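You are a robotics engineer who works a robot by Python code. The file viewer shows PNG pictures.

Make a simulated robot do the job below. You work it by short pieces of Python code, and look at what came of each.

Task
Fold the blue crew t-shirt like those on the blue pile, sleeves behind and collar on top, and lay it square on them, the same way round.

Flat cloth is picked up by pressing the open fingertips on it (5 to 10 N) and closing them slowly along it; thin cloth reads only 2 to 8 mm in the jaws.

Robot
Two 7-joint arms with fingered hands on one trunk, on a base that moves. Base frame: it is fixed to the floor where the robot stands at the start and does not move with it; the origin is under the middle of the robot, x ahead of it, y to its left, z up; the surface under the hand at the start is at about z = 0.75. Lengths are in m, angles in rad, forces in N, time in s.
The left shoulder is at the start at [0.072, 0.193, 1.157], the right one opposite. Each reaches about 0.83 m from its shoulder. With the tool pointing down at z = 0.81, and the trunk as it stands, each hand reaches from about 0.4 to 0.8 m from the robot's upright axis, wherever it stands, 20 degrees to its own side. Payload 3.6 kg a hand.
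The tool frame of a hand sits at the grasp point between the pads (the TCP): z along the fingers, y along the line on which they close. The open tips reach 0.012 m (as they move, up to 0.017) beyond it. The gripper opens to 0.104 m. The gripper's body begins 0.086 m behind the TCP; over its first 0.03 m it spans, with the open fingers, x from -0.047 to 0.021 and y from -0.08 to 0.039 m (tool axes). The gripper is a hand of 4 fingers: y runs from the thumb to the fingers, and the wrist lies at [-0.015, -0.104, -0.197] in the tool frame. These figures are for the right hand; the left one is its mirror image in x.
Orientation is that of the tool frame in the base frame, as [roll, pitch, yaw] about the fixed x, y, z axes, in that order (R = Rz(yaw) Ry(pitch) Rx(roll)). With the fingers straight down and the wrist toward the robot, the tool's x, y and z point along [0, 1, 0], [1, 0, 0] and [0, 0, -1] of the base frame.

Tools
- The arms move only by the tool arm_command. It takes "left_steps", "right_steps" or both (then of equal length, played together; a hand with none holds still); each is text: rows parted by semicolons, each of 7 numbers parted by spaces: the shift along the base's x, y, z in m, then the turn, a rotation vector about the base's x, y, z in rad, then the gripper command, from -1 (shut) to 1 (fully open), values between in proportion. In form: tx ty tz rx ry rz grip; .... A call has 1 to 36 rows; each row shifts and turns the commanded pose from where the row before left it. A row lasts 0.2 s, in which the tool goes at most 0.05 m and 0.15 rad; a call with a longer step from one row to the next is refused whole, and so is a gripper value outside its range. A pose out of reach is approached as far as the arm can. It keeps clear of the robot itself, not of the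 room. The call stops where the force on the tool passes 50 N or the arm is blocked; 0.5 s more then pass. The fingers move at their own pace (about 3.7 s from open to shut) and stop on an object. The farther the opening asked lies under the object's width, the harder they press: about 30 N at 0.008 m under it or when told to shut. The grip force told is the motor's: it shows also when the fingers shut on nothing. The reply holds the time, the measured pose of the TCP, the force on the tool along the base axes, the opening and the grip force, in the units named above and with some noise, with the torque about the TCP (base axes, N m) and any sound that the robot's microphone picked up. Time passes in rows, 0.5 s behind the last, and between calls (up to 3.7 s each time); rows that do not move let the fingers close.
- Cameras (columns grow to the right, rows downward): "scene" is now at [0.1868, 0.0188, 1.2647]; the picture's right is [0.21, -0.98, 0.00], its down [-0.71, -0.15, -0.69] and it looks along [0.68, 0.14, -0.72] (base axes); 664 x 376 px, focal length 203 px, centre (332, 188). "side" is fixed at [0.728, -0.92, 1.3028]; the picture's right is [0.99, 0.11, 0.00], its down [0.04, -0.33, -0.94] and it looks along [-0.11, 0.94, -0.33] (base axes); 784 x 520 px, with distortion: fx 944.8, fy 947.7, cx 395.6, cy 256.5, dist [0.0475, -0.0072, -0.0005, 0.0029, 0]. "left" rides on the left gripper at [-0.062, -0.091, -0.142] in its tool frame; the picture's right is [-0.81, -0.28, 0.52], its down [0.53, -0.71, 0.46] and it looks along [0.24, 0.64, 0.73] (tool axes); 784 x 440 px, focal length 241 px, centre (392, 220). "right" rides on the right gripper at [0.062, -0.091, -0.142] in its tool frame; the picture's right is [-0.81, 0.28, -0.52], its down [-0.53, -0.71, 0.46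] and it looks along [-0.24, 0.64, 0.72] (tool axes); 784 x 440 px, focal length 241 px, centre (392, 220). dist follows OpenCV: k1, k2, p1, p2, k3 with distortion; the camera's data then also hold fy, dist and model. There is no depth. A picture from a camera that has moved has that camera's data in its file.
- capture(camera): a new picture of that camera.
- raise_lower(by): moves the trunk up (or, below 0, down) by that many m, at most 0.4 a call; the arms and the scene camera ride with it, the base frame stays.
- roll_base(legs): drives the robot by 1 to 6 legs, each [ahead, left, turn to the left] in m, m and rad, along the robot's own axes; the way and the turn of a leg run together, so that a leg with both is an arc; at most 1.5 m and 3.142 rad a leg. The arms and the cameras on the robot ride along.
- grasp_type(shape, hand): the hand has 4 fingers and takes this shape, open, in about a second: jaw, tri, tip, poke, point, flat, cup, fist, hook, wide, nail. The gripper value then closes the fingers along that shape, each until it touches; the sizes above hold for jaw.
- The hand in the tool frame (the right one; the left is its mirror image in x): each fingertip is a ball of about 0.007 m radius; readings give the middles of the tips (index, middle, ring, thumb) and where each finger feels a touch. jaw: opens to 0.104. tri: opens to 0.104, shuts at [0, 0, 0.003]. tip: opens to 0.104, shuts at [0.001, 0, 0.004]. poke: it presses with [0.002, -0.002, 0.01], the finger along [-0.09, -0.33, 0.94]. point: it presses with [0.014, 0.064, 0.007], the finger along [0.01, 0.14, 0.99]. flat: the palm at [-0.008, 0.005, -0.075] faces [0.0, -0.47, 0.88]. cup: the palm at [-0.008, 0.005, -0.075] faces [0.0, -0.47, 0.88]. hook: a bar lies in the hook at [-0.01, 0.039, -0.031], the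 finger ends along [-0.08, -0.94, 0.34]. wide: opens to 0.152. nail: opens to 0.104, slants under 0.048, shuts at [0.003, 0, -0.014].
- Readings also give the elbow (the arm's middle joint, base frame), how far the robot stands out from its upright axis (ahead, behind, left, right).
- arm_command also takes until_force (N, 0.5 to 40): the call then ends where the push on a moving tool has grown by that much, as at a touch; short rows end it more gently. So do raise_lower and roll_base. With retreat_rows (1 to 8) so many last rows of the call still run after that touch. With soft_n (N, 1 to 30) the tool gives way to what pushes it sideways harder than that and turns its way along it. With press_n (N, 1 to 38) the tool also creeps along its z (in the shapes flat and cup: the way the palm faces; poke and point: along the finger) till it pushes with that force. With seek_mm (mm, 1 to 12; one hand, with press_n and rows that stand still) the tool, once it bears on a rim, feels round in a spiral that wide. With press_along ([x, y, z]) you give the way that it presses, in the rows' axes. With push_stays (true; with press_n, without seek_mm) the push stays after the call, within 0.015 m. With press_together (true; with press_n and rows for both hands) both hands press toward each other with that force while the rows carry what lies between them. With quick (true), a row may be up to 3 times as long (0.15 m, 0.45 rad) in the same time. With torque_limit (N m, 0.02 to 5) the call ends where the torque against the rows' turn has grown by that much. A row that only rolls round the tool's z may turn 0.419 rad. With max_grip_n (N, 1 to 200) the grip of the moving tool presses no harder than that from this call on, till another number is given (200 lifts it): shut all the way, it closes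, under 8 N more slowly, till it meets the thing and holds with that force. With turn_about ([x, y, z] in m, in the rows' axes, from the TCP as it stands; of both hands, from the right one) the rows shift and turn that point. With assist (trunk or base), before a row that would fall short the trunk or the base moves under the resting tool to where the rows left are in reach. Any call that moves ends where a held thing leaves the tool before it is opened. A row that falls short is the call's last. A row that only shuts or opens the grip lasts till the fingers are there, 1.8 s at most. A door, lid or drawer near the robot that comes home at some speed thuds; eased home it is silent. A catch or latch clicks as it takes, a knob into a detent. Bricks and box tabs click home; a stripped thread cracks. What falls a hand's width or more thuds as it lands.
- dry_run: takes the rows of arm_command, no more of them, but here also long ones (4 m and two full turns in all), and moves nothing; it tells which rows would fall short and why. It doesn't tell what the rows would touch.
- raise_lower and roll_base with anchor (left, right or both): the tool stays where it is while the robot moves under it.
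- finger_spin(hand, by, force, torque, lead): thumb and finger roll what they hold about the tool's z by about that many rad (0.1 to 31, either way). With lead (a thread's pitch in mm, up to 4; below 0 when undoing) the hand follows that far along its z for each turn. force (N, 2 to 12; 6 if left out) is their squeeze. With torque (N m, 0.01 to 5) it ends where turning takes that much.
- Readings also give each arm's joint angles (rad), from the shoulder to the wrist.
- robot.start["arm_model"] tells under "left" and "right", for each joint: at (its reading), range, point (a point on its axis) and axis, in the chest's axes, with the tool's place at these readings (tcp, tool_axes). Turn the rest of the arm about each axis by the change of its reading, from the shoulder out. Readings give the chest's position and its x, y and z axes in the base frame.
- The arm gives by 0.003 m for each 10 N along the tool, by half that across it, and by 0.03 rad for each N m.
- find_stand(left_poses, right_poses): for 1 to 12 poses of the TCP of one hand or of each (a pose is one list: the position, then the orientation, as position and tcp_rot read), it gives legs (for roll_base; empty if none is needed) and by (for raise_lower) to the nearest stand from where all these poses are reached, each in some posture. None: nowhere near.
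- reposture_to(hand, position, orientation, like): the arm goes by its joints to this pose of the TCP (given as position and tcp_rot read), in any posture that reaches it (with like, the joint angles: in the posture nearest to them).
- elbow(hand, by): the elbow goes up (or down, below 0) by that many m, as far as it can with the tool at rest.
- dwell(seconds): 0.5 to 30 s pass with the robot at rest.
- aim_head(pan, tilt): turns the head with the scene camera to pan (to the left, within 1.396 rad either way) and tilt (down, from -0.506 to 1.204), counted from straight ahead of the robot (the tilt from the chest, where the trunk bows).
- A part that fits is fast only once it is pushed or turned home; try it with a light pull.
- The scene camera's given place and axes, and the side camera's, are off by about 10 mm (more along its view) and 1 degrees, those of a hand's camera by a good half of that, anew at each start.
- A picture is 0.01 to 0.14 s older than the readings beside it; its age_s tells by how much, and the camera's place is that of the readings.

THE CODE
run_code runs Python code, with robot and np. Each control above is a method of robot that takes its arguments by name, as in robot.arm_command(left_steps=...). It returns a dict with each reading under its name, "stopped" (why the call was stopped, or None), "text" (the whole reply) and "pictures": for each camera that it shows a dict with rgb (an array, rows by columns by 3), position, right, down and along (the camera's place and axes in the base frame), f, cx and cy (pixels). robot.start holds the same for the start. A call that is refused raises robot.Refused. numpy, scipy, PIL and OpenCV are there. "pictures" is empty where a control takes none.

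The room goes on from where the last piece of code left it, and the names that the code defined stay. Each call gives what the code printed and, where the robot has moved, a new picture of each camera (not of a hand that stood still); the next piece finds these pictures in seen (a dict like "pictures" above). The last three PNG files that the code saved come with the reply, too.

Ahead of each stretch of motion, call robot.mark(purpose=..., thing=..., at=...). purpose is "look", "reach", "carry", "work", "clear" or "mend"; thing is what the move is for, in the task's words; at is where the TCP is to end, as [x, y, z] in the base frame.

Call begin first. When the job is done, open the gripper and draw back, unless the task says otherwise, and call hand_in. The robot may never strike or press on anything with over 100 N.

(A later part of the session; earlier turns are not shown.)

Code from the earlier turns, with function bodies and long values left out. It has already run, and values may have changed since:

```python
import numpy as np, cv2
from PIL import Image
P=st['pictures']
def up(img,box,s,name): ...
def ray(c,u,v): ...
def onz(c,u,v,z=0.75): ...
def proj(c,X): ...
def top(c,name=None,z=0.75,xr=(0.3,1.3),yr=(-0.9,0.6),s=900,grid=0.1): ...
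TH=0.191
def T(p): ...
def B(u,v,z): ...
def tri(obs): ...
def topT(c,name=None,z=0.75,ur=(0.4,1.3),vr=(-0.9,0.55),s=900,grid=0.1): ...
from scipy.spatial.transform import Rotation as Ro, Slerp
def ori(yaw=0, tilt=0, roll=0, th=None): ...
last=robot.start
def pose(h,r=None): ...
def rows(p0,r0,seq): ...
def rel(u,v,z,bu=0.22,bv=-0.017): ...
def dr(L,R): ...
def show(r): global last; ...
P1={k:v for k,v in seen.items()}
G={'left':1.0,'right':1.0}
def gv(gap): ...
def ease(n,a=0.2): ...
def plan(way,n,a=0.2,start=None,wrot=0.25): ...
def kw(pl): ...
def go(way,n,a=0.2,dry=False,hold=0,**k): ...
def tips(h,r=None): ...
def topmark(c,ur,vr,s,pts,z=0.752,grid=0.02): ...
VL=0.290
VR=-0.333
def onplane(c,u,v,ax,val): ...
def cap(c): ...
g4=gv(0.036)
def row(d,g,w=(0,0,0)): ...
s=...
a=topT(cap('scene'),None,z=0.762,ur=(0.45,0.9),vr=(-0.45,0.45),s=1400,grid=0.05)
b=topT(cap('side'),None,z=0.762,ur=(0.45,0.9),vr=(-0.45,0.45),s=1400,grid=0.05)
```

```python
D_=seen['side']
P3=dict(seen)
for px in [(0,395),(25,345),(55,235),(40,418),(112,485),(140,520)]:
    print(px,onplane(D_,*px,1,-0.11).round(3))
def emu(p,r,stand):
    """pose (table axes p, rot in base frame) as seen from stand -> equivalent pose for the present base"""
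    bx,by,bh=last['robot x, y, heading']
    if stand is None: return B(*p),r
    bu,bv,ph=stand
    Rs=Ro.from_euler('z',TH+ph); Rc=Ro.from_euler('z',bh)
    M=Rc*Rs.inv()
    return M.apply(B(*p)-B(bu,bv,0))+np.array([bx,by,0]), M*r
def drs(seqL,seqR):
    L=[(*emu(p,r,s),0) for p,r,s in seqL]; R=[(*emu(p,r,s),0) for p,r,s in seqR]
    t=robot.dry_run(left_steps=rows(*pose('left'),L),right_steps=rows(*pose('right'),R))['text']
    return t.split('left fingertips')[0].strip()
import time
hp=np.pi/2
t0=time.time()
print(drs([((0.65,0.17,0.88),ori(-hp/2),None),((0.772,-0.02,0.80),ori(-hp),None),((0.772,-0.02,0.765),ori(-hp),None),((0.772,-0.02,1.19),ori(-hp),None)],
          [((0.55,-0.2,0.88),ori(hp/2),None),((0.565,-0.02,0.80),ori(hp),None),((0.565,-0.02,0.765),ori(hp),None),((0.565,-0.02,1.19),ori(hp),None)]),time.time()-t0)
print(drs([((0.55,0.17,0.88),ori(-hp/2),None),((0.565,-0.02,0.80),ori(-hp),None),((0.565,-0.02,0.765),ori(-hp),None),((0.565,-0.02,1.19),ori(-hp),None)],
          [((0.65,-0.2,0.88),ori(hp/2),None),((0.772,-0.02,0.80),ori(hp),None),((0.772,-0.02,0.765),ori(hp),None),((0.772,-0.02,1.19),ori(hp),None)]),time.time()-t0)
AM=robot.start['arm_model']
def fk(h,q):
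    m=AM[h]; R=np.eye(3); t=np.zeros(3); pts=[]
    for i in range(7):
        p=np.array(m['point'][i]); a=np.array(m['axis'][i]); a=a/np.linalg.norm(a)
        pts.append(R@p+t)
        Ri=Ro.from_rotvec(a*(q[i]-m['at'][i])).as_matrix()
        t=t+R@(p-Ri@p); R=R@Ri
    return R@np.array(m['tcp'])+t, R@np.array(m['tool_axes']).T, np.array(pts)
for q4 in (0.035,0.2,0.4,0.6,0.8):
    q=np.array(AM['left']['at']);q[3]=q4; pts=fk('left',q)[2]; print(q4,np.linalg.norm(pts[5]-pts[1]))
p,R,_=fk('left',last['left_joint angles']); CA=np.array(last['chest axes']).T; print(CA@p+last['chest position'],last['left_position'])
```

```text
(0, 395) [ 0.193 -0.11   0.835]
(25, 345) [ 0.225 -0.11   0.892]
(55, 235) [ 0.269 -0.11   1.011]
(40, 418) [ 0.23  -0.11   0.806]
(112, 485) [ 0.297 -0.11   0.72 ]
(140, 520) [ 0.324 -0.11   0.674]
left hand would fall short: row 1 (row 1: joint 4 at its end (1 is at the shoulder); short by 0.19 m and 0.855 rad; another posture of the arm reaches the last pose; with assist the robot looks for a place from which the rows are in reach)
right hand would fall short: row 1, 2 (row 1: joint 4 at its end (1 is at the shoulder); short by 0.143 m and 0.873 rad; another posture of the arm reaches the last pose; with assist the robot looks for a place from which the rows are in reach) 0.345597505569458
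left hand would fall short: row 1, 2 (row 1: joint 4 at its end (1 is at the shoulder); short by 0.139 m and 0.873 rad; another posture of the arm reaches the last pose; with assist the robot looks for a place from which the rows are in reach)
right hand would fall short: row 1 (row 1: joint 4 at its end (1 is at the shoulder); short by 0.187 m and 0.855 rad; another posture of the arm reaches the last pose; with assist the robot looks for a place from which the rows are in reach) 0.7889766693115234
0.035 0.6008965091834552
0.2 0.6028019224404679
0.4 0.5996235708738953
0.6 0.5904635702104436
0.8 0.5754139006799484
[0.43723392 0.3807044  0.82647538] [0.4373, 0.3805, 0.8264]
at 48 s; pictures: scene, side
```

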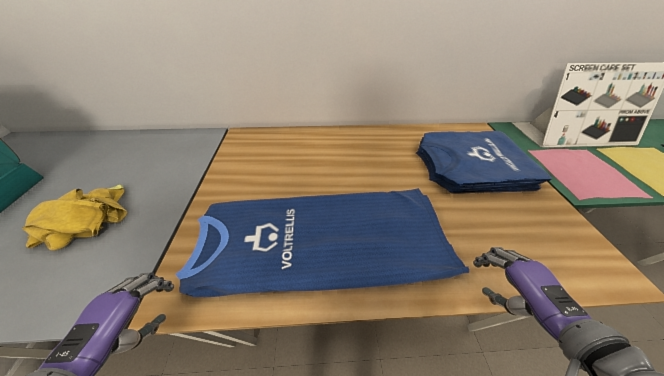

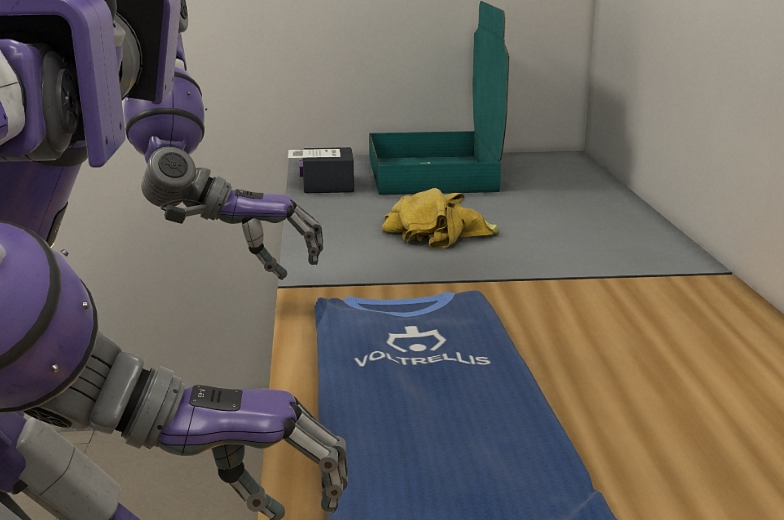

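```python
import itertools,re
def short(t):
    if 'every row' in t: return 'OK'
    return ' | '.join(re.sub(r'; (another|no clear|with assist).*','',l).replace(' hand would fall short','') for l in t.split('\n') if l.strip())
def seq2(stand,rl0,rl1,dyl,rr0,rr1,dyr,uf=1.04,un=0.845):
    L=[((0.62,0.28,0.87),ori(-0.2,0.2),None),((0.72,0.1,0.85),ori(-1.1,0,rl0),None),((0.77,-0.02,0.77),ori(-hp+dyl*0.5,0,rl0),None),((0.77,-0.02,1.13),ori(-hp+dyl*0.5,0,rl0),None),
       ((uf,-0.38,1.15),ori(-hp+dyl,0,rl1),stand),((uf,-0.56,0.98),ori(-hp+dyl,0,rl1),stand),((uf,-0.74,0.81),ori(-hp+dyl,0,rl1),stand)]
    R=[((0.60,-0.32,0.87),ori(0.2,0.2),None),((0.59,-0.15,0.85),ori(1.1,0,-rr0),None),((0.57,-0.02,0.77),ori(hp-dyr*0.5,0,-rr0),None),((0.57,-0.02,1.13),ori(hp-dyr*0.5,0,-rr0),None),
       ((un,-0.38,1.15),ori(hp-dyr,0,-rr1),stand),((un,-0.56,0.98),ori(hp-dyr,0,-rr1),stand),((un,-0.74,0.81),ori(hp-dyr,0.3,-rr1),stand)]
    return L,R
for stand in [(0.30,-0.64,0),(0.30,-0.58,0),(0.285,-0.58,-0.2),(0.285,-0.52,-0.2),(0.27,-0.5,-0.4),(0.27,-0.44,-0.4)]:
    for rl1,dyl,rr1,dyr in [(0.6,0,0.3,0),(0.75,0,0.3,0),(0.55,0.35,0.2,0.3),(0.7,0.35,0.3,0.3)]:
        print(stand,rl1,dyl,rr1,dyr,short(drs(*seq2(stand,0.3,rl1,dyl,0.1,rr1,dyr))))
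```

```text
(0.3, -0.64, 0) 0.6 0 0.3 0 left: row 1, 5, 7 (row 1: joint 4 at its end (1 is at the shoulder); short by 0.116 m and 0.297 rad; the last pose is in reach with the trunk moved by -0.1 m | right: row 5 (row 5: the arm would meet the other arm; short by 0.031 m and 0.017 rad
(0.3, -0.64, 0) 0.75 0 0.3 0 left: row 1, 7 (row 1: joint 4 at its end (1 is at the shoulder); short by 0.116 m and 0.297 rad; the last pose is in reach with the trunk moved by -0.15 m
(0.3, -0.64, 0) 0.55 0.35 0.2 0.3 left: row 1, 7 (row 1: joint 4 at its end (1 is at the shoulder); short by 0.116 m and 0.297 rad; the last pose is in reach with the trunk moved by -0.05 m | right: row 5 (row 5: the arm would meet the other arm; short by 0.049 m and 0.035 rad
(0.3, -0.64, 0) 0.7 0.35 0.3 0.3 left: row 1 (row 1: joint 4 at its end (1 is at the shoulder); short by 0.116 m and 0.297 rad | right: row 5, 6 (row 5: the arm would meet the other arm; short by 0.072 m and 0.052 rad
(0.3, -0.58, 0) 0.6 0 0.3 0 left: row 1, 7 (row 1: joint 4 at its end (1 is at the shoulder); short by 0.116 m and 0.297 rad; the last pose is in reach with the trunk moved by -0.15 m
(0.3, -0.58, 0) 0.75 0 0.3 0 left: row 1, 7 (row 1: joint 4 at its end (1 is at the shoulder); short by 0.116 m and 0.297 rad; the last pose is in reach with the trunk moved by -0.1 m
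(0.3, -0.58, 0) 0.55 0.35 0.2 0.3 left: row 1, 7 (row 1: joint 4 at its end (1 is at the shoulder); short by 0.116 m and 0.297 rad; the last pose is in reach with the trunk moved by -0.15 m | right: row 5 (row 5: the arm would meet the other arm; short by 0.018 m and 0.017 rad
(0.3, -0.58, 0) 0.7 0.35 0.3 0.3 left: row 1, 7 (row 1: joint 4 at its end (1 is at the shoulder); short by 0.116 m and 0.297 rad; the last pose is in reach with the trunk moved by -0.1 m | right: row 5 (row 5: the arm would meet the other arm; short by 0.037 m and 0.035 rad
(0.285, -0.58, -0.2) 0.6 0 0.3 0 left: row 1, 7 (row 1: joint 4 at its end (1 is at the shoulder); short by 0.116 m and 0.297 rad; the last pose is in reach with the trunk moved by -0.05 m | right: row 5 (row 5: the arm would meet the robot's body; short by 0.021 m and 0.017 rad
(0.285, -0.58, -0.2) 0.75 0 0.3 0 left: row 1 (row 1: joint 4 at its end (1 is at the shoulder); short by 0.116 m and 0.297 rad | right: row 5 (row 5: the arm would meet the robot's body; short by 0.021 m and 0.017 rad
(0.285, -0.58, -0.2) 0.55 0.35 0.2 0.3 left: row 1, 7 (row 1: joint 4 at its end (1 is at the shoulder); short by 0.116 m and 0.297 rad; the last pose is in reach with the trunk moved by -0.05 m | right: row 5 (row 5: the arm would meet the robot's body; short by 0.024 m and 0.0 rad
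(0.285, -0.58, -0.2) 0.7 0.35 0.3 0.3 left: row 1 (row 1: joint 4 at its end (1 is at the shoulder); short by 0.116 m and 0.297 rad | right: row 5 (row 5: the arm would meet the other arm; short by 0.047 m and 0.017 rad
(0.285, -0.52, -0.2) 0.6 0 0.3 0 left: row 1, 7 (row 1: joint 4 at its end (1 is at the shoulder); short by 0.116 m and 0.297 rad; the last pose is in reach with the trunk moved by -0.15 m
(0.285, -0.52, -0.2) 0.75 0 0.3 0 left: row 1, 7 (row 1: joint 4 at its end (1 is at the shoulder); short by 0.116 m and 0.297 rad; the last pose is in reach with the trunk moved by -0.1 m
(0.285, -0.52, -0.2) 0.55 0.35 0.2 0.3 left: row 1, 7 (row 1: joint 4 at its end (1 is at the shoulder); short by 0.116 m and 0.297 rad; the last pose is in reach with the trunk moved by -0.15 m
(0.285, -0.52, -0.2) 0.7 0.35 0.3 0.3 left: row 1, 7 (row 1: joint 4 at its end (1 is at the shoulder); short by 0.116 m and 0.297 rad; the last pose is in reach with the trunk moved by -0.1 m | right: row 5 (row 5: the arm would meet the other arm; short by 0.015 m and 0.017 rad
(0.27, -0.5, -0.4) 0.6 0 0.3 0 left: row 1, 7 (row 1: joint 4 at its end (1 is at the shoulder); short by 0.116 m and 0.297 rad; the last pose is in reach with the trunk moved by -0.1 m | right: row 5, 6, 7 (row 5: the arm would meet the robot's body; short by 0.041 m and 0.052 rad; the last pose is in reach with the trunk moved by -0.15 m
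(0.27, -0.5, -0.4) 0.75 0 0.3 0 left: row 1, 7 (row 1: joint 4 at its end (1 is at the shoulder); short by 0.116 m and 0.297 rad; the last pose is in reach with the trunk moved by -0.15 m | right: row 5, 6, 7 (row 5: the arm would meet the robot's body; short by 0.041 m and 0.052 rad; the last pose is in reach with the trunk moved by -0.15 m
(0.27, -0.5, -0.4) 0.55 0.35 0.2 0.3 left: row 1, 7 (row 1: joint 4 at its end (1 is at the shoulder); short by 0.116 m and 0.297 rad; the last pose is in reach with the trunk moved by -0.1 m | right: row 5, 6 (row 5: the arm would meet the robot's body; short by 0.04 m and 0.035 rad
(0.27, -0.5, -0.4) 0.7 0.35 0.3 0.3 left: row 1, 7 (row 1: joint 4 at its end (1 is at the shoulder); short by 0.116 m and 0.297 rad; the last pose is in reach with the trunk moved by -0.05 m | right: row 5 (row 5: the arm would meet the robot's body; short by 0.029 m and 0.017 rad
(0.27, -0.44, -0.4) 0.6 0 0.3 0 left: row 1, 7 (row 1: joint 4 at its end (1 is at the shoulder); short by 0.116 m and 0.297 rad; the last pose is in reach with the trunk moved by -0.2 m | right: row 5, 7 (row 5: the arm would meet the robot's body; short by 0.008 m and 0.017 rad; the last pose is in reach with the trunk moved by -0.2 m
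(0.27, -0.44, -0.4) 0.75 0 0.3 0 left: row 1, 7 (row 1: joint 4 at its end (1 is at the shoulder); short by 0.116 m and 0.297 rad; the last pose is in reach with the trunk moved by -0.15 m | right: row 5, 7 (row 5: the arm would meet the robot's body; short by 0.008 m and 0.017 rad; the last pose is in reach with the trunk moved by -0.2 m
(0.27, -0.44, -0.4) 0.55 0.35 0.2 0.3 left: row 1, 7 (row 1: joint 4 at its end (1 is at the shoulder); short by 0.116 m and 0.297 rad; the last pose is in reach with the trunk moved by -0.2 m | right: row 5 (row 5: the arm would meet the robot's body; short by 0.006 m and 0.0 rad
(0.27, -0.44, -0.4) 0.7 0.35 0.3 0.3 left: row 1, 7 (row 1: joint 4 at its end (1 is at the shoulder); short by 0.116 m and 0.297 rad; the last pose is in reach with the trunk moved by -0.15 m
at 48 s; pictures: scene, side
```

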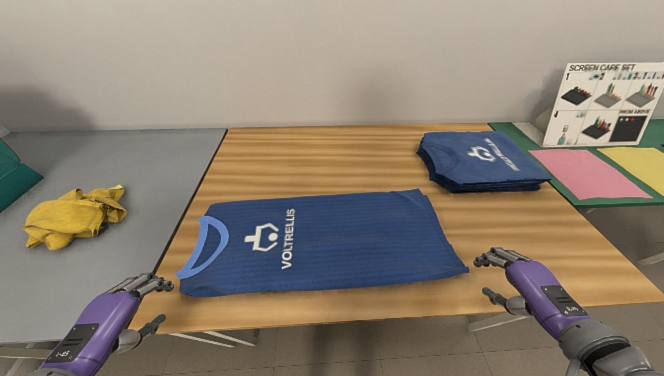

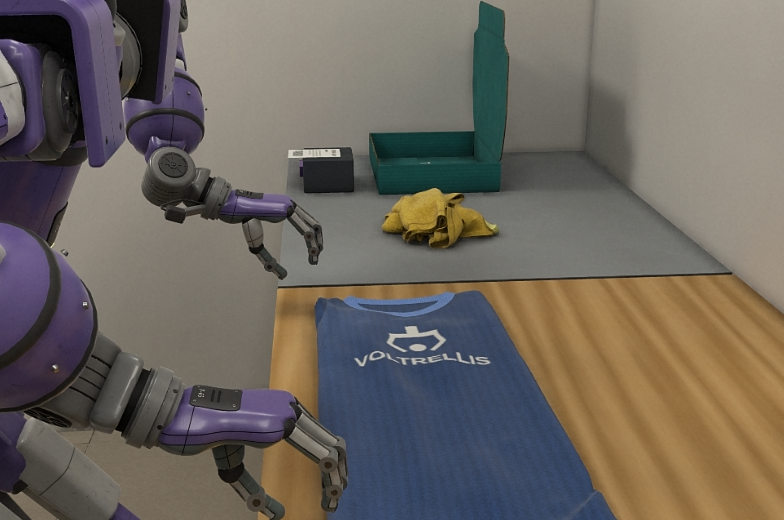

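```python
S_=seen['scene']; print(T(S_['position']))
for z in (0.3,0.45,0.55,0.65):
    print(z,[T(onz(S_,u,375,z)).round(3)[:2] for u in (280,332,380)])
for k,o in {'leg foot':[(P['left'],727,165),(P['scene'],467,307),(P1['scene'],470,328)]}.items():
    X,e=tri(o); print(k,T(X).round(3),e)
im=np.clip(S_['rgb'].astype(float)*1.8,0,255).astype(np.uint8)
up(im,(200,280,664,376),3,'a.png')
im=np.clip(P['scene']['rgb'].astype(float)*1.5,0,255).astype(np.uint8)
up(im,(400,180,664,376),4,'b.png')
```

```text
[ 0.38771206 -0.0218      1.2613    ]
0.3 [array([0.376, 0.16 ]), array([ 0.367, -0.021]), array([ 0.358, -0.188])]
0.45 [array([0.378, 0.132]), array([ 0.37 , -0.021]), array([ 0.363, -0.162])]
0.55 [array([0.379, 0.113]), array([ 0.372, -0.021]), array([ 0.366, -0.145])]
0.65 [array([0.38 , 0.094]), array([ 0.374, -0.021]), array([ 0.369, -0.127])]
leg foot [ 0.511 -0.748  0.002] [array([6.7, 2.7]), array([-2.2, -1.6]), array([ 0.9, -2.3])]
at 48 s; pictures: a.png, b.png
```

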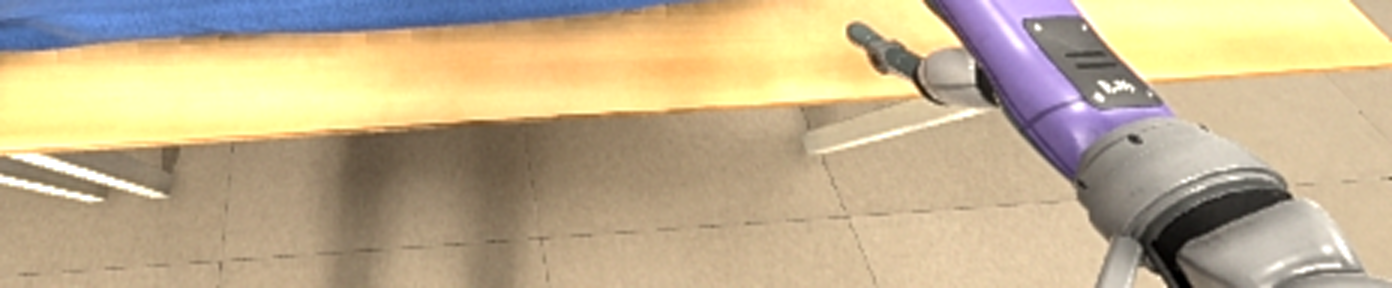

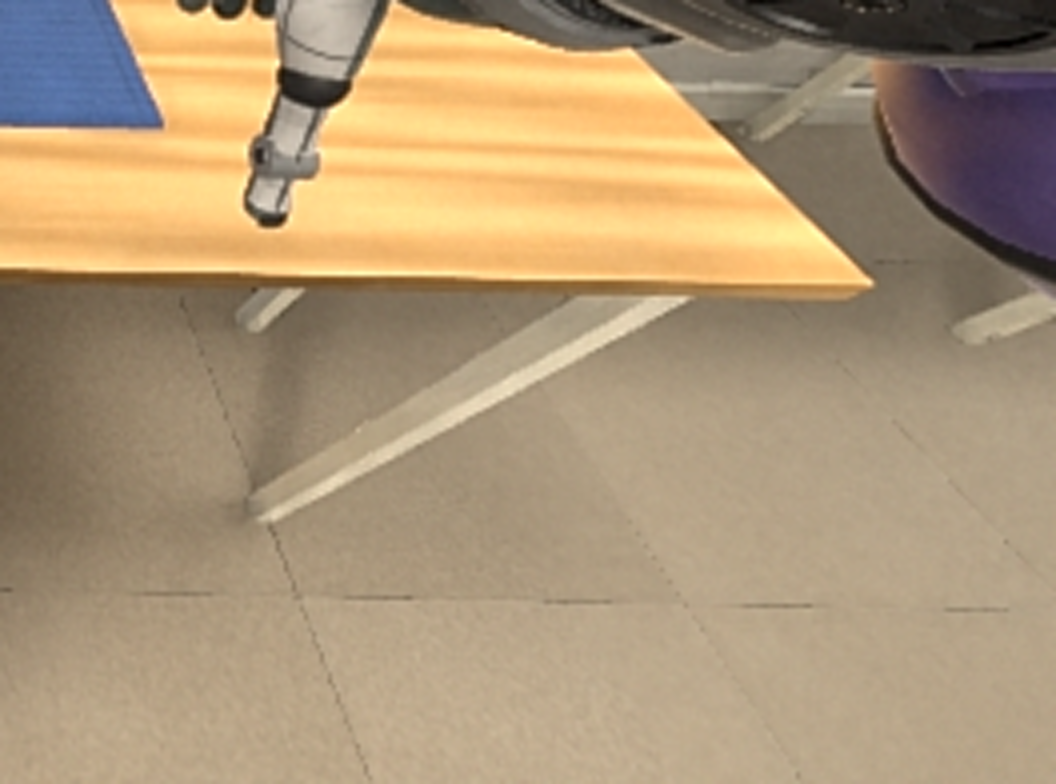

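```python
def seq3(stand,Ls,Le,Rs,Re,far='left',uf=1.045,un=0.845,vs=-0.385,ve=-0.735):
    # each of Ls..: (yaw dev, tilt, roll)
    def o(h,a): return ori(-hp+a[0],a[1],a[2]) if h=='left' else ori(hp-a[0],a[1],-a[2])
    out=[]
    for h,s,e,v0 in (('left',Ls,Le,0.29),('right',Rs,Re,-0.333)):
        f=h==far; u0=0.77 if f else 0.57; u1=uf if f else un; sg=1 if h=='left' else -1
        s=np.array(s);e=np.array(e); p=(0.1,0,0.3) if f else (0,0,0.1)
        out.append([((0.60,v0,0.83),ori(0,0.45),None),((u0,sg*0.12,0.85),ori(-sg*1.1,0,0),None),((u0,-0.02,0.77),o(h,p),None),((u0,-0.02,1.13),o(h,p),None),
            ((u1,vs,1.15),o(h,s),stand),((u1,(vs+ve)/2,0.98),o(h,(s+e)/2),stand),((u1,ve,0.815),o(h,e),stand)])
    return out
for stand in [(0.305,-0.62,0),(0.305,-0.66,0),(0.305,-0.70,0),(0.295,-0.62,-0.15),(0.295,-0.66,-0.15)]:
    for Ls,Le,Rs,Re in [((0.2,0,0.6),(0.3,0,0.65),(0,0.45,0.3),(0,0.45,0.15)),((0.2,0,0.6),(0.3,-0.3,0.65),(0,0.45,0.3),(0,0.45,0.15)),((0.3,0,0.5),(0.45,-0.2,0.55),(0,0.45,0.3),(0,0.45,0.15))]:
        print(stand,Ls,Le,short(drs(*seq3(stand,Ls,Le,Rs,Re))))
print()
for stand in [(0.305,-0.46,0),(0.305,-0.50,0),(0.305,-0.54,0),(0.295,-0.52,0.15),(0.295,-0.56,0.15)]:
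    for Rs,Re,Ls,Le in [((0.2,0,0.6),(0.3,0,0.6),(0,0,0.15),(0,0,0.3)),((0.3,0,0.6),(0.3,0.2,0.6),(0,0,0.15),(0,0.2,0.3))]:
        print(stand,Rs,Re,short(drs(*seq3(stand,Ls,Le,Rs,Re,'right'))))
```

```text
(0.305, -0.62, 0) (0.2, 0, 0.6) (0.3, 0, 0.65) left: row 7 (row 7: the arm is stretched; short by 0.018 m and 0.0 rad; the last pose is in reach with the trunk moved by -0.05 m
(0.305, -0.62, 0) (0.2, 0, 0.6) (0.3, -0.3, 0.65) left: row 7 (row 7: the arm is stretched; short by 0.072 m and 0.052 rad; the last pose is in reach with the trunk moved by -0.15 m
(0.305, -0.62, 0) (0.3, 0, 0.5) (0.45, -0.2, 0.55) left: row 7 (row 7: the arm is stretched; short by 0.084 m and 0.035 rad; the last pose is in reach with the trunk moved by -0.2 m
(0.305, -0.66, 0) (0.2, 0, 0.6) (0.3, 0, 0.65) OK
(0.305, -0.66, 0) (0.2, 0, 0.6) (0.3, -0.3, 0.65) left: row 7 (row 7: the arm is stretched; short by 0.04 m and 0.017 rad; the last pose is in reach with the trunk moved by -0.1 m
(0.305, -0.66, 0) (0.3, 0, 0.5) (0.45, -0.2, 0.55) left: row 5, 7 (row 5: the arm is stretched; short by 0.009 m and 0.0 rad; the last pose is in reach with the trunk moved by -0.1 m
(0.305, -0.7, 0) (0.2, 0, 0.6) (0.3, 0, 0.65) left: row 5 (row 5: the arm is stretched; short by 0.015 m and 0.017 rad | right: row 5 (row 5: the arm would meet the other arm; short by 0.012 m and 0.017 rad
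(0.305, -0.7, 0) (0.2, 0, 0.6) (0.3, -0.3, 0.65) left: row 5, 7 (row 5: the arm is stretched; short by 0.015 m and 0.017 rad; the last pose is in reach with the trunk moved by -0.05 m | right: row 5 (row 5: the arm would meet the other arm; short by 0.012 m and 0.017 rad
(0.305, -0.7, 0) (0.3, 0, 0.5) (0.45, -0.2, 0.55) left: row 5, 7 (row 5: the arm is stretched; short by 0.029 m and 0.017 rad; the last pose is in reach with the trunk moved by -0.05 m | right: row 5 (row 5: the arm would meet the other arm; short by 0.023 m and 0.035 rad
(0.295, -0.62, -0.15) (0.2, 0, 0.6) (0.3, 0, 0.65) OK
(0.295, -0.62, -0.15) (0.2, 0, 0.6) (0.3, -0.3, 0.65) left: row 7 (row 7: the arm is stretched; short by 0.03 m and 0.017 rad; the last pose is in reach with the trunk moved by -0.05 m
(0.295, -0.62, -0.15) (0.3, 0, 0.5) (0.45, -0.2, 0.55) left: row 7 (row 7: the arm is stretched; short by 0.037 m and 0.017 rad; the last pose is in reach with the trunk moved by -0.1 m
(0.295, -0.66, -0.15) (0.2, 0, 0.6) (0.3, 0, 0.65) OK
(0.295, -0.66, -0.15) (0.2, 0, 0.6) (0.3, -0.3, 0.65) OK
(0.295, -0.66, -0.15) (0.3, 0, 0.5) (0.45, -0.2, 0.55) left: row 7 (row 7: the arm is stretched; short by 0.006 m and 0.0 rad; the last pose is in reach with the trunk moved by -0.05 m

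(0.305, -0.46, 0) (0.2, 0, 0.6) (0.3, 0, 0.6) right: row 5 (row 5: the arm is stretched; short by 0.003 m and 0.0 rad
(0.305, -0.46, 0) (0.3, 0, 0.6) (0.3, 0.2, 0.6) OK
(0.305, -0.5, 0) (0.2, 0, 0.6) (0.3, 0, 0.6) right: row 5 (row 5: the arm is stretched; short by 0.023 m and 0.035 rad
(0.305, -0.5, 0) (0.3, 0, 0.6) (0.3, 0.2, 0.6) right: row 5 (row 5: the arm is stretched; short by 0.019 m and 0.035 rad
(0.305, -0.54, 0) (0.2, 0, 0.6) (0.3, 0, 0.6) right: row 5, 6 (row 5: the arm is stretched; short by 0.044 m and 0.052 rad
(0.305, -0.54, 0) (0.3, 0, 0.6) (0.3, 0.2, 0.6) right: row 5, 6 (row 5: the arm is stretched; short by 0.042 m and 0.07 rad
(0.295, -0.52, 0.15) (0.2, 0, 0.6) (0.3, 0, 0.6) right: row 5 (row 5: the arm is stretched; short by 0.003 m and 0.0 rad
(0.295, -0.52, 0.15) (0.3, 0, 0.6) (0.3, 0.2, 0.6) OK
(0.295, -0.56, 0.15) (0.2, 0, 0.6) (0.3, 0, 0.6) right: row 5 (row 5: the arm is stretched; short by 0.026 m and 0.052 rad
(0.295, -0.56, 0.15) (0.3, 0, 0.6) (0.3, 0.2, 0.6) right: row 5 (row 5: the arm is stretched; short by 0.024 m and 0.052 rad
at 48 s; pictures: scene, side
```

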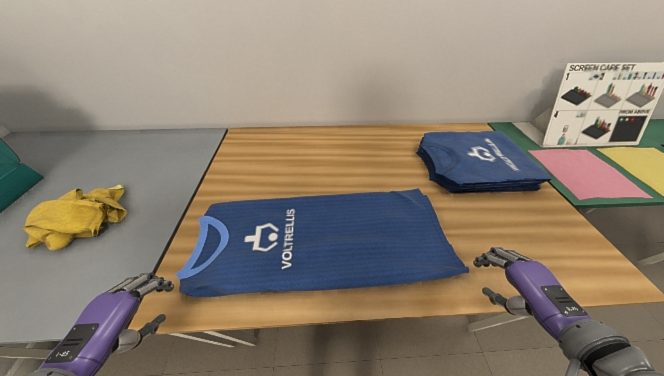

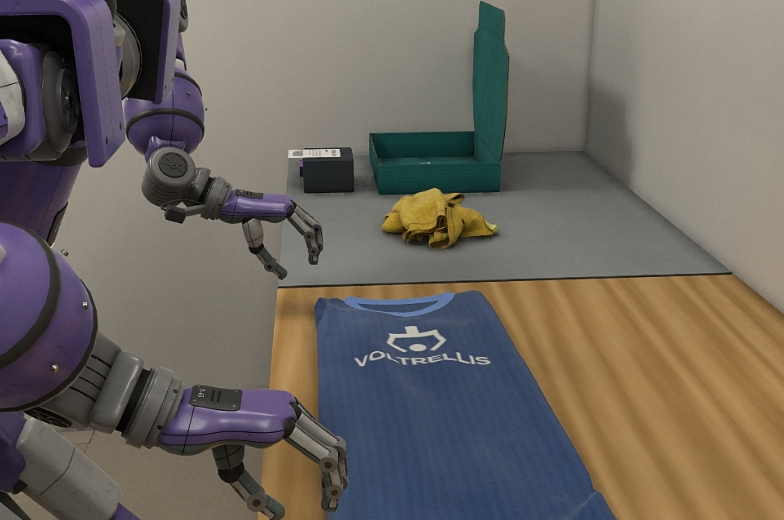

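```python
def oh(h,a): return ori(-hp+a[0],a[1],a[2]) if h=='left' else ori(hp-a[0],a[1],-a[2])
def wd(h,p,a,stand):
    sg=1 if h=='left' else -1
    w=B(*p)+oh(h,a).apply([0.015*sg,-0.104,-0.197])
    sh=B(stand[0],stand[1],0)+Ro.from_euler('z',TH+stand[2]).apply([0.072,0.193*sg,1.157])
    return np.linalg.norm(w-sh)
print('calib',wd('right',(1.045,-0.385,1.15),(0.2,0,0.6),(0.305,-0.46,0)), wd('left',(1.045,-0.735,0.815),(0.3,0,0.65),(0.305,-0.62,0)))
for stand in [(0.30,-0.48,0.1),(0.295,-0.50,0.15),(0.29,-0.53,0.22),(0.285,-0.56,0.3)]:
  for Rs,Re,Ls,Le in [((0.2,0.3,0.6),(0.2,0.3,0.55),(0,0,0.1),(0,-0.2,0.3)),((0.2,0.3,0.6),(0.1,0.2,0.5),(0,0,0.1),(0.15,-0.2,0.3)),((0.3,0.3,0.6),(0.25,0.3,0.6),(0,0,0.1),(0.2,-0.3,0.4))]:
    print(stand,Rs,Re,Le,[round(x,3) for x in (wd('right',(1.045,-0.385,1.15),Rs,stand),wd('right',(1.045,-0.735,0.815),Re,stand),wd('left',(0.845,-0.735,0.815),Le,stand))],short(drs(*seq3(stand,Ls,Le,Rs,Re,'right'))))
```

```text
calib 0.6036597135638156 0.6121787383471328
(0.3, -0.48, 0.1) (0.2, 0.3, 0.6) (0.2, 0.3, 0.55) (0, -0.2, 0.3) [np.float64(0.563), np.float64(0.608), np.float64(0.609)] left: row 7 (row 7: joint 2 at its end (1 is at the shoulder); short by 0.041 m and 0.017 rad | right: row 7 (row 7: the arm is stretched; short by 0.007 m and 0.0 rad; the last pose is in reach with the trunk moved by -0.15 m
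(0.3, -0.48, 0.1) (0.2, 0.3, 0.6) (0.1, 0.2, 0.5) (0.15, -0.2, 0.3) [np.float64(0.563), np.float64(0.622), np.float64(0.608)] left: row 7 (row 7: joint 2 at its end (1 is at the shoulder); short by 0.041 m and 0.017 rad | right: row 7 (row 7: the arm is stretched; short by 0.037 m and 0.017 rad; the last pose is in reach with the trunk moved by -0.05 m
(0.3, -0.48, 0.1) (0.3, 0.3, 0.6) (0.25, 0.3, 0.6) (0.2, -0.3, 0.4) [np.float64(0.556), np.float64(0.593), np.float64(0.613)] left: row 7 (row 7: joint 2 at its end (1 is at the shoulder); short by 0.054 m and 0.052 rad
(0.295, -0.5, 0.15) (0.2, 0.3, 0.6) (0.2, 0.3, 0.55) (0, -0.2, 0.3) [np.float64(0.564), np.float64(0.599), np.float64(0.61)] left: row 7 (row 7: joint 2 at its end (1 is at the shoulder); short by 0.044 m and 0.017 rad
(0.295, -0.5, 0.15) (0.2, 0.3, 0.6) (0.1, 0.2, 0.5) (0.15, -0.2, 0.3) [np.float64(0.564), np.float64(0.614), np.float64(0.607)] left: row 7 (row 7: joint 2 at its end (1 is at the shoulder); short by 0.044 m and 0.035 rad | right: row 7 (row 7: the arm is stretched; short by 0.021 m and 0.0 rad; the last pose is in reach with the trunk moved by -0.05 m
(0.295, -0.5, 0.15) (0.3, 0.3, 0.6) (0.25, 0.3, 0.6) (0.2, -0.3, 0.4) [np.float64(0.557), np.float64(0.585), np.float64(0.611)] left: row 7 (row 7: joint 2 at its end (1 is at the shoulder); short by 0.057 m and 0.052 rad
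(0.29, -0.53, 0.22) (0.2, 0.3, 0.6) (0.2, 0.3, 0.55) (0, -0.2, 0.3) [np.float64(0.564), np.float64(0.586), np.float64(0.608)] left: row 7 (row 7: joint 2 at its end (1 is at the shoulder); short by 0.048 m and 0.035 rad
(0.29, -0.53, 0.22) (0.2, 0.3, 0.6) (0.1, 0.2, 0.5) (0.15, -0.2, 0.3) [np.float64(0.564), np.float64(0.601), np.float64(0.605)] left: row 7 (row 7: joint 2 at its end (1 is at the shoulder); short by 0.047 m and 0.035 rad
(0.29, -0.53, 0.22) (0.3, 0.3, 0.6) (0.25, 0.3, 0.6) (0.2, -0.3, 0.4) [np.float64(0.558), np.float64(0.572), np.float64(0.608)] left: row 7 (row 7: joint 2 at its end (1 is at the shoulder); short by 0.059 m and 0.07 rad
(0.285, -0.56, 0.3) (0.2, 0.3, 0.6) (0.2, 0.3, 0.55) (0, -0.2, 0.3) [np.float64(0.564), np.float64(0.573), np.float64(0.61)] left: row 7 (row 7: joint 2 at its end (1 is at the shoulder); short by 0.059 m and 0.035 rad
(0.285, -0.56, 0.3) (0.2, 0.3, 0.6) (0.1, 0.2, 0.5) (0.15, -0.2, 0.3) [np.float64(0.564), np.float64(0.588), np.float64(0.607)] left: row 7 (row 7: joint 2 at its end (1 is at the shoulder); short by 0.056 m and 0.035 rad
(0.285, -0.56, 0.3) (0.3, 0.3, 0.6) (0.25, 0.3, 0.6) (0.2, -0.3, 0.4) [np.float64(0.558), np.float64(0.559), np.float64(0.607)] left: row 7 (row 7: joint 2 at its end (1 is at the shoulder); short by 0.066 m and 0.07 rad
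at 48 s; pictures: scene, side
```

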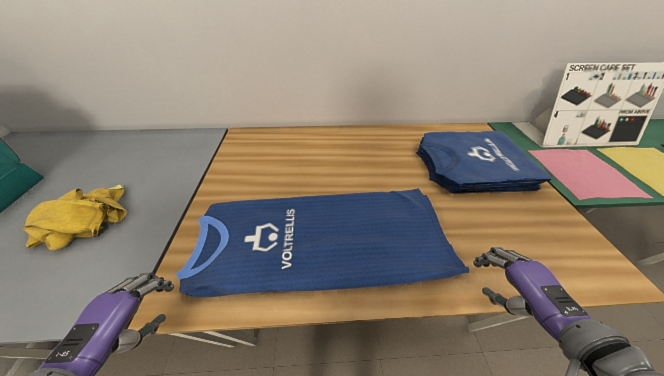

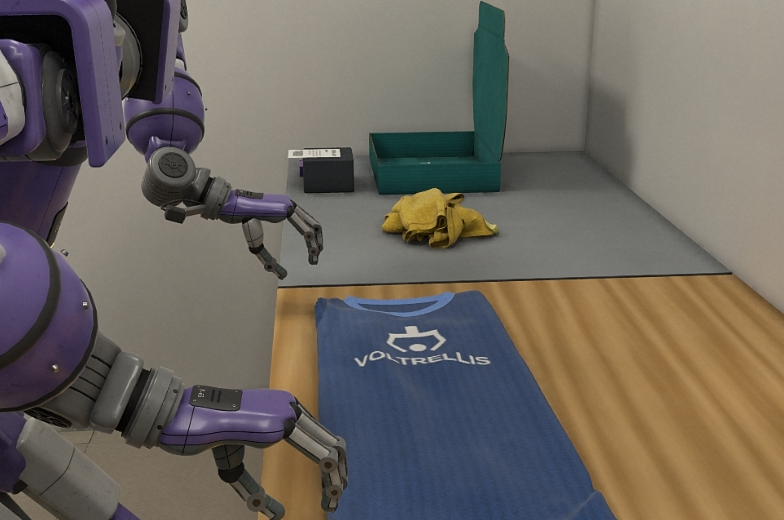

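```python
for stand in [(0.30,-0.53,0.08),(0.30,-0.56,0.1),(0.295,-0.56,0.16),(0.295,-0.59,0.16),(0.29,-0.60,0.22),(0.285,-0.63,0.3)]:
  for Rs,Re,Ls,Le in [((0.2,0.5,0.6),(0.15,0.3,0.55),(0,0,0.1),(0,0,0.25)),((0.2,0.5,0.6),(0.15,0.3,0.55),(0,0,0.1),(0,-0.2,0.25))]:
    print(stand,Le,[float(round(x,3)) for x in (wd('right',(1.045,-0.385,1.15),Rs,stand),wd('right',(1.045,-0.735,0.815),Re,stand),wd('left',(0.845,-0.735,0.815),Le,stand))],short(drs(*seq3(stand,Ls,Le,Rs,Re,'right'))))
```

```text
(0.3, -0.53, 0.08) (0, 0, 0.25) [0.565, 0.603, 0.564] OK
(0.3, -0.53, 0.08) (0, -0.2, 0.25) [0.565, 0.603, 0.582] OK
(0.3, -0.56, 0.1) (0, 0, 0.25) [0.571, 0.593, 0.552] OK
(0.3, -0.56, 0.1) (0, -0.2, 0.25) [0.571, 0.593, 0.569] OK
(0.295, -0.56, 0.16) (0, 0, 0.25) [0.563, 0.589, 0.568] OK
(0.295, -0.56, 0.16) (0, -0.2, 0.25) [0.563, 0.589, 0.584] OK
(0.295, -0.59, 0.16) (0, 0, 0.25) [0.575, 0.583, 0.554] OK
(0.295, -0.59, 0.16) (0, -0.2, 0.25) [0.575, 0.583, 0.569] OK
(0.29, -0.6, 0.22) (0, 0, 0.25) [0.571, 0.577, 0.565] OK
(0.29, -0.6, 0.22) (0, -0.2, 0.25) [0.571, 0.577, 0.58] OK
(0.285, -0.63, 0.3) (0, 0, 0.25) [0.573, 0.567, 0.573] OK
(0.285, -0.63, 0.3) (0, -0.2, 0.25) [0.573, 0.567, 0.585] OK
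at 48 s; pictures: scene, side
```

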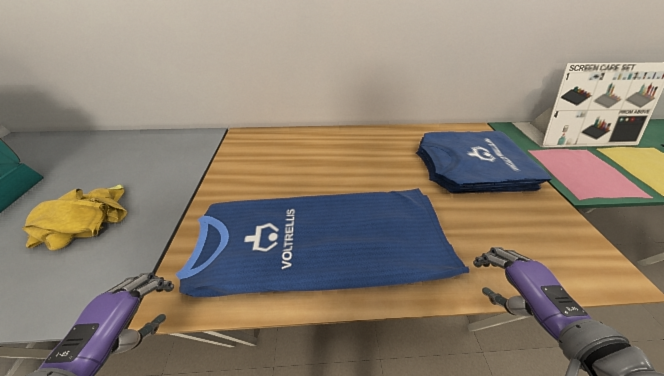

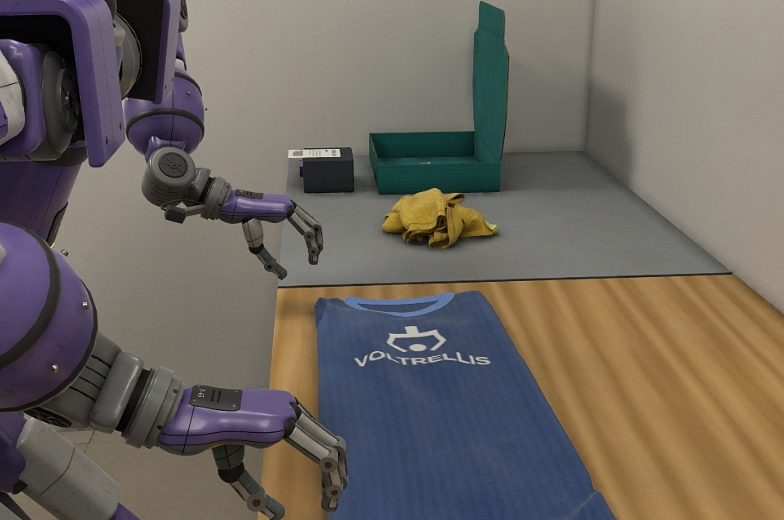

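```python
g7=gv(0.066)
SK=0.035
oL=ori(-hp+SK,0,0.06); oR=ori(hp+SK-0.05,0.03,-0.25)
way={'left':[((0.555,0.25,0.84),ori(-0.25,0.3),g4),((0.585,0.12,0.85),ori(-0.95,0.1,0.03),g7),((0.562,-0.028,0.80),oL,g7)],
     'right':[((0.58,-0.30,0.85),ori(0.25,0.3),g4),((0.71,-0.16,0.855),ori(0.95,0.12,-0.12),g7),((0.768,-0.021,0.80),oR,g7)]}
go(way,20,dry=True)
```

```text
DRY left hand would fall short: row 3 (row 3: joint 4 at its end (1 is at the shoulder); short by 0.018 m and 0.07 rad; another posture of the arm reaches the last pose; with assist the robot looks for a place from which the rows are in reach)
at 48 s; pictures: scene, side
```

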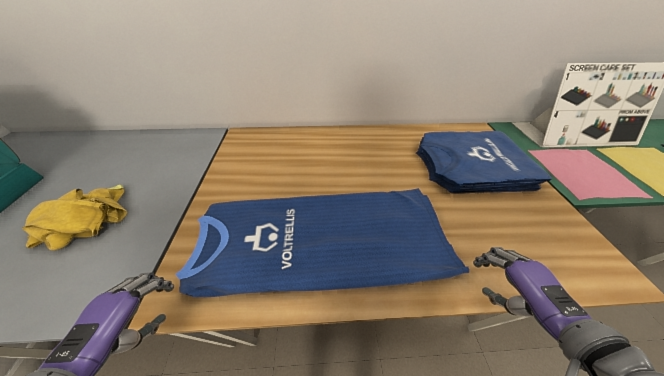

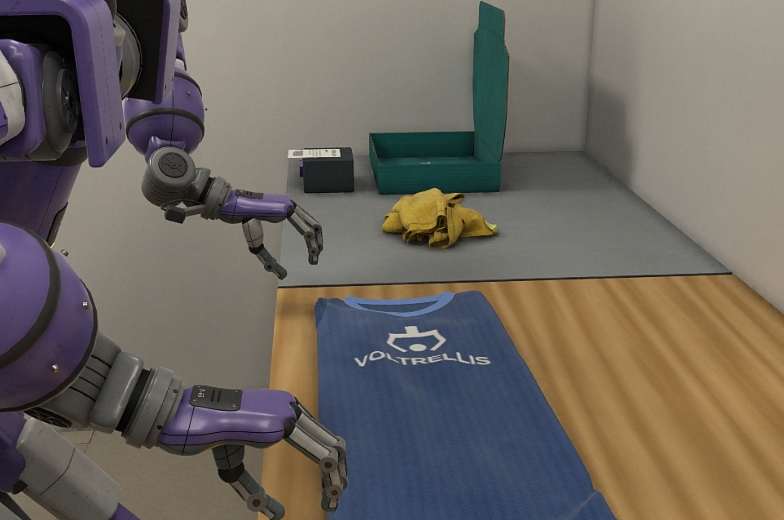

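```python
way['left']=[((0.585,0.26,0.835),ori(-0.25,0.33),g4),((0.60,0.12,0.84),ori(-0.95,0.1,0.03),g7),((0.562,-0.028,0.80),oL,g7)]
robot.mark(purpose='reach',thing='blue crew t-shirt',at=B(0.562,-0.028,0.77).tolist())
r=go(way,20)
if r:
    a=topmark(cap('left'),(0.48,0.86),(-0.2,0.15),2000,np.vstack([tips('left'),tips('right')]),z=0.762)
    b=topmark(cap('right'),(0.48,0.86),(-0.15,0.2),2000,np.vstack([tips('left'),tips('right')]),z=0.762)
    Image.fromarray(np.hstack([a,b])).save('a.png')
    print(tips('left').round(4),tips('right').round(4))
```

```text
t 52.0 stopped None base [0.2018, 0.0261, 0.185] out [0.6, 0.26, 0.43, 0.38]
left [ 0.562  -0.0282  0.7994] rot [-3.142, -0.066, 0.225] F [-0.1  0.1  0. ] gap 0.065 gf 0.1 q [1.14, 0.628, -1.084, 2.129, 1.014, -1.164, -0.34]
right [ 0.7686 -0.0207  0.7996] rot [3.115, 0.251, -2.972] F [ 0.3 -0.3  0.1] gap 0.0635 gf 0.2 q [1.396, 0.426, -1.031, 1.412, 1.283, -1.025, -0.939]
[[ 0.5577 -0.0681  0.7954]
 [ 0.5745 -0.0674  0.7963]
 [ 0.5904 -0.0686  0.8005]
 [ 0.5608  0.0129  0.7959]] [[ 0.7641  0.02    0.7943]
 [ 0.7811  0.0191  0.7997]
 [ 0.7969  0.0192  0.806 ]
 [ 0.7689 -0.0621  0.7958]]
at 52 s; pictures: scene, right, left, side, a.png
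```

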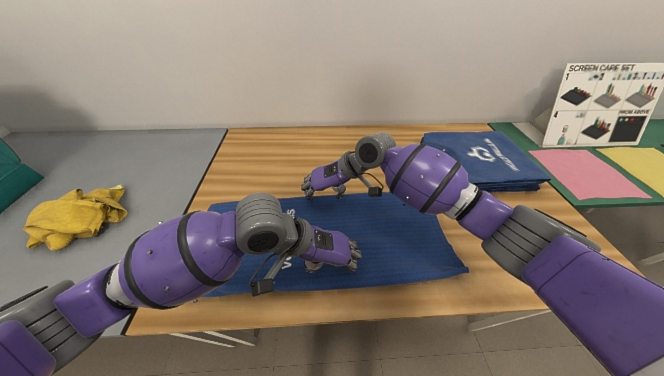

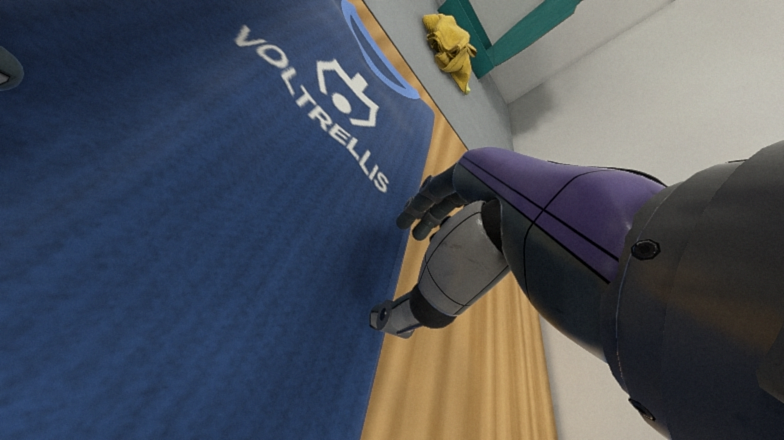

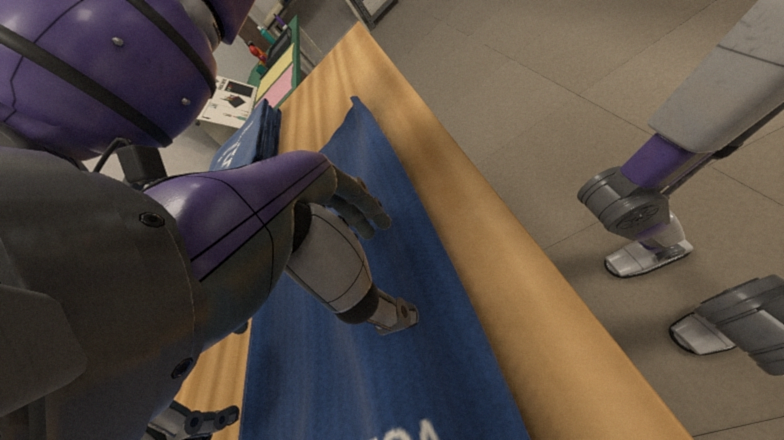

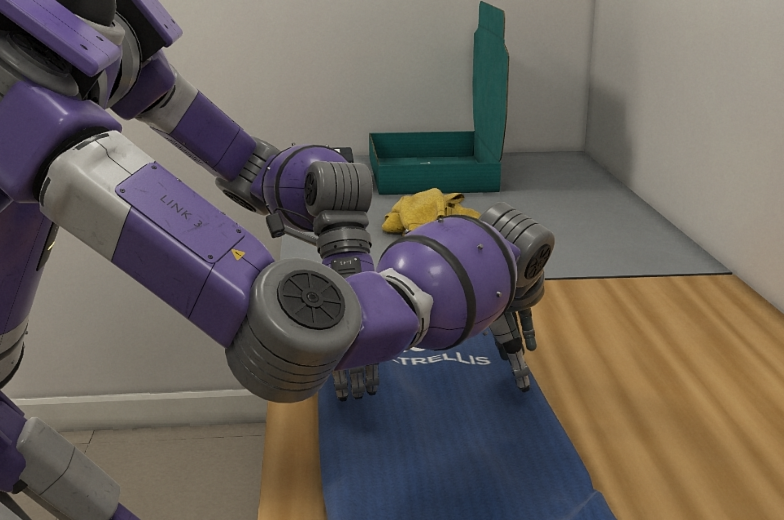

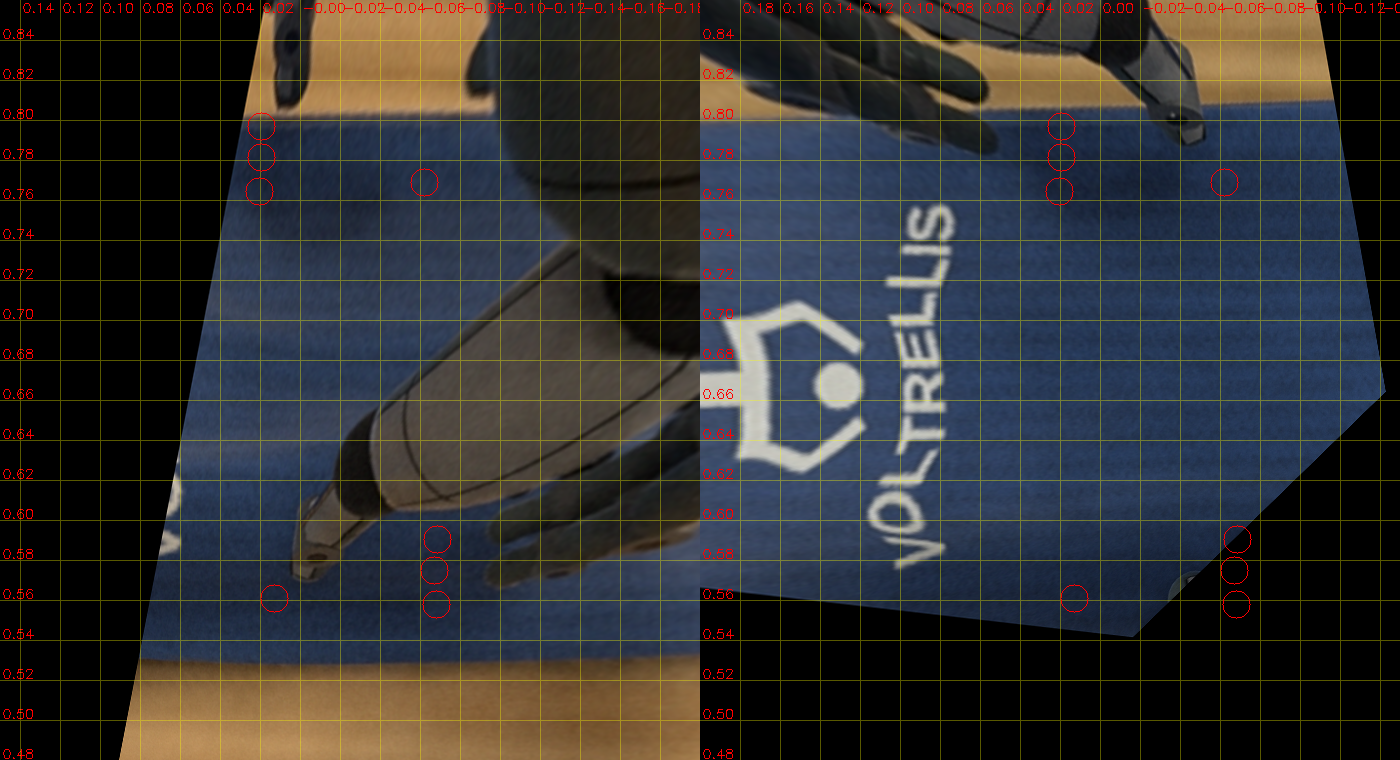

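```python
for px in [(578,196),(697,305),(650,125)]: print(px,onplane(seen['left'],*px,1,-0.11 if px[0]!=697 else 0.085).round(3))
robot.mark(purpose='reach',thing='blue crew t-shirt',at=B(0.562,-0.028,0.766).tolist())
s='; '.join([row((0,0,-0.01),g7)]*2+[row((0,0,-0.006),g7),row((0,0,-0.004),g7)])
r=show(robot.arm_command(left_steps=s,right_steps=s))
robot.mark(purpose='work',thing='blue crew t-shirt',at=B(0.562,-0.028,0.764).tolist())
gs=[g7]*6+list(np.linspace(g7,-1,14)[1:])+[-1]*2
s='; '.join('0 0 0 0 0 0 %.3f'%g for g in gs)
r=show(robot.arm_command(left_steps=s,right_steps=s,press_n=8,press_along=[0,0,-1]))
G['left']=G['right']=-1
print(r['text'])
```

```text
(578, 196) [ 0.374 -0.11   0.574]
(697, 305) [0.684 0.085 1.566]
(650, 125) [ 0.297 -0.11   0.64 ]
t 53.2 stopped None base [0.2018, 0.0261, 0.185] out [0.6, 0.26, 0.43, 0.37]
left [ 0.5621 -0.0284  0.7704] rot [3.14, -0.066, 0.227] F [0.2 0.2 1.7] gap 0.065 gf 0.0 q [1.094, 0.623, -1.108, 2.068, 0.981, -1.101, -0.391]
right [ 0.7685 -0.0212  0.7704] rot [3.115, 0.251, -2.974] F [ 0.1 -0.1  0.2] gap 0.0635 gf 0.0 q [1.356, 0.407, -1.038, 1.349, 1.278, -0.977, -0.998]
t 60.5 stopped None base [0.2018, 0.0261, 0.185] out [0.6, 0.26, 0.42, 0.37]
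left [ 0.5627 -0.0292  0.7643] rot [3.133, -0.07, 0.229] F [ 3.  -1.2  7.9] gap 0.0099 gf 29.5 q [1.082, 0.623, -1.11, 2.053, 0.976, -1.079, -0.407]
right [ 0.7672 -0.0192  0.7644] rot [3.107, 0.253, -2.974] F [-2.2  0.   6.8] gap 0.0067 gf 29.9 q [1.346, 0.398, -1.035, 1.335, 1.279, -0.965, -1.016]
time_s: 60.5
left_position: [0.558, 0.0782, 0.7643]
left_tcp_rot: [3.133, -0.07, 0.229]
left_contact_force: [3.2, -0.6, 7.9]
left_mean force: [0.85, -0.48, 6.94]
left_wrist_torque: [-0.08, 0.06, 0.03]
left_finger_gap: 0.0099
left_finger_force: 29.5
left_shape: jaw
left_fingertips: [[-0.0104, 0.0118, 0.0029], [0.0096, 0.0138, 0.0045], [0.0278, 0.01, 0.0022], [-0.0026, -0.0056, 0.0009]]
left_joint angles: [1.082, 0.623, -1.11, 2.053, 0.976, -1.079, -0.407]
left_elbow: [0.361, 0.412, 0.94]
right_position: [0.7569, 0.1268, 0.7644]
right_tcp_rot: [3.107, 0.253, -2.974]
right_contact_force: [-2.2, -0.4, 6.8]
right_mean force: [-0.33, 0.26, 7.25]
right_wrist_torque: [0.03, 0.05, 0.06]
right_finger_gap: 0.0067
right_finger_force: 29.9
right_shape: jaw
right_fingertips: [[0.0031, 0.0114, 0.0034], [-0.0102, 0.0121, 0.0044], [-0.0272, 0.006, 0.0], [-0.0023, -0.0049, 0.0001]]
right_joint angles: [1.346, 0.398, -1.035, 1.335, 1.279, -0.965, -1.016]
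right_elbow: [0.554, -0.207, 0.971]
left joints allow a turn about the tool's z of: [2.094, -2.443]
right joints allow a turn about the tool's z of: [1.396, -1.396]
trunk travel left (down, up): [-0.391, 0.145]
robot x, y, heading: [0.2018, 0.0261, 0.185]
stands out: [0.6, 0.26, 0.42, 0.37]
chest position: [0.2541, 0.0315, 1.1678]
chest axes: [[0.8603, 0.1638, -0.4828], [-0.187, 0.9824, 0.0001], [0.4742, 0.0902, 0.8758]]
head pan, tilt: [-0.049, 0.848]
at 61 s; pictures: scene, right, left, side
```

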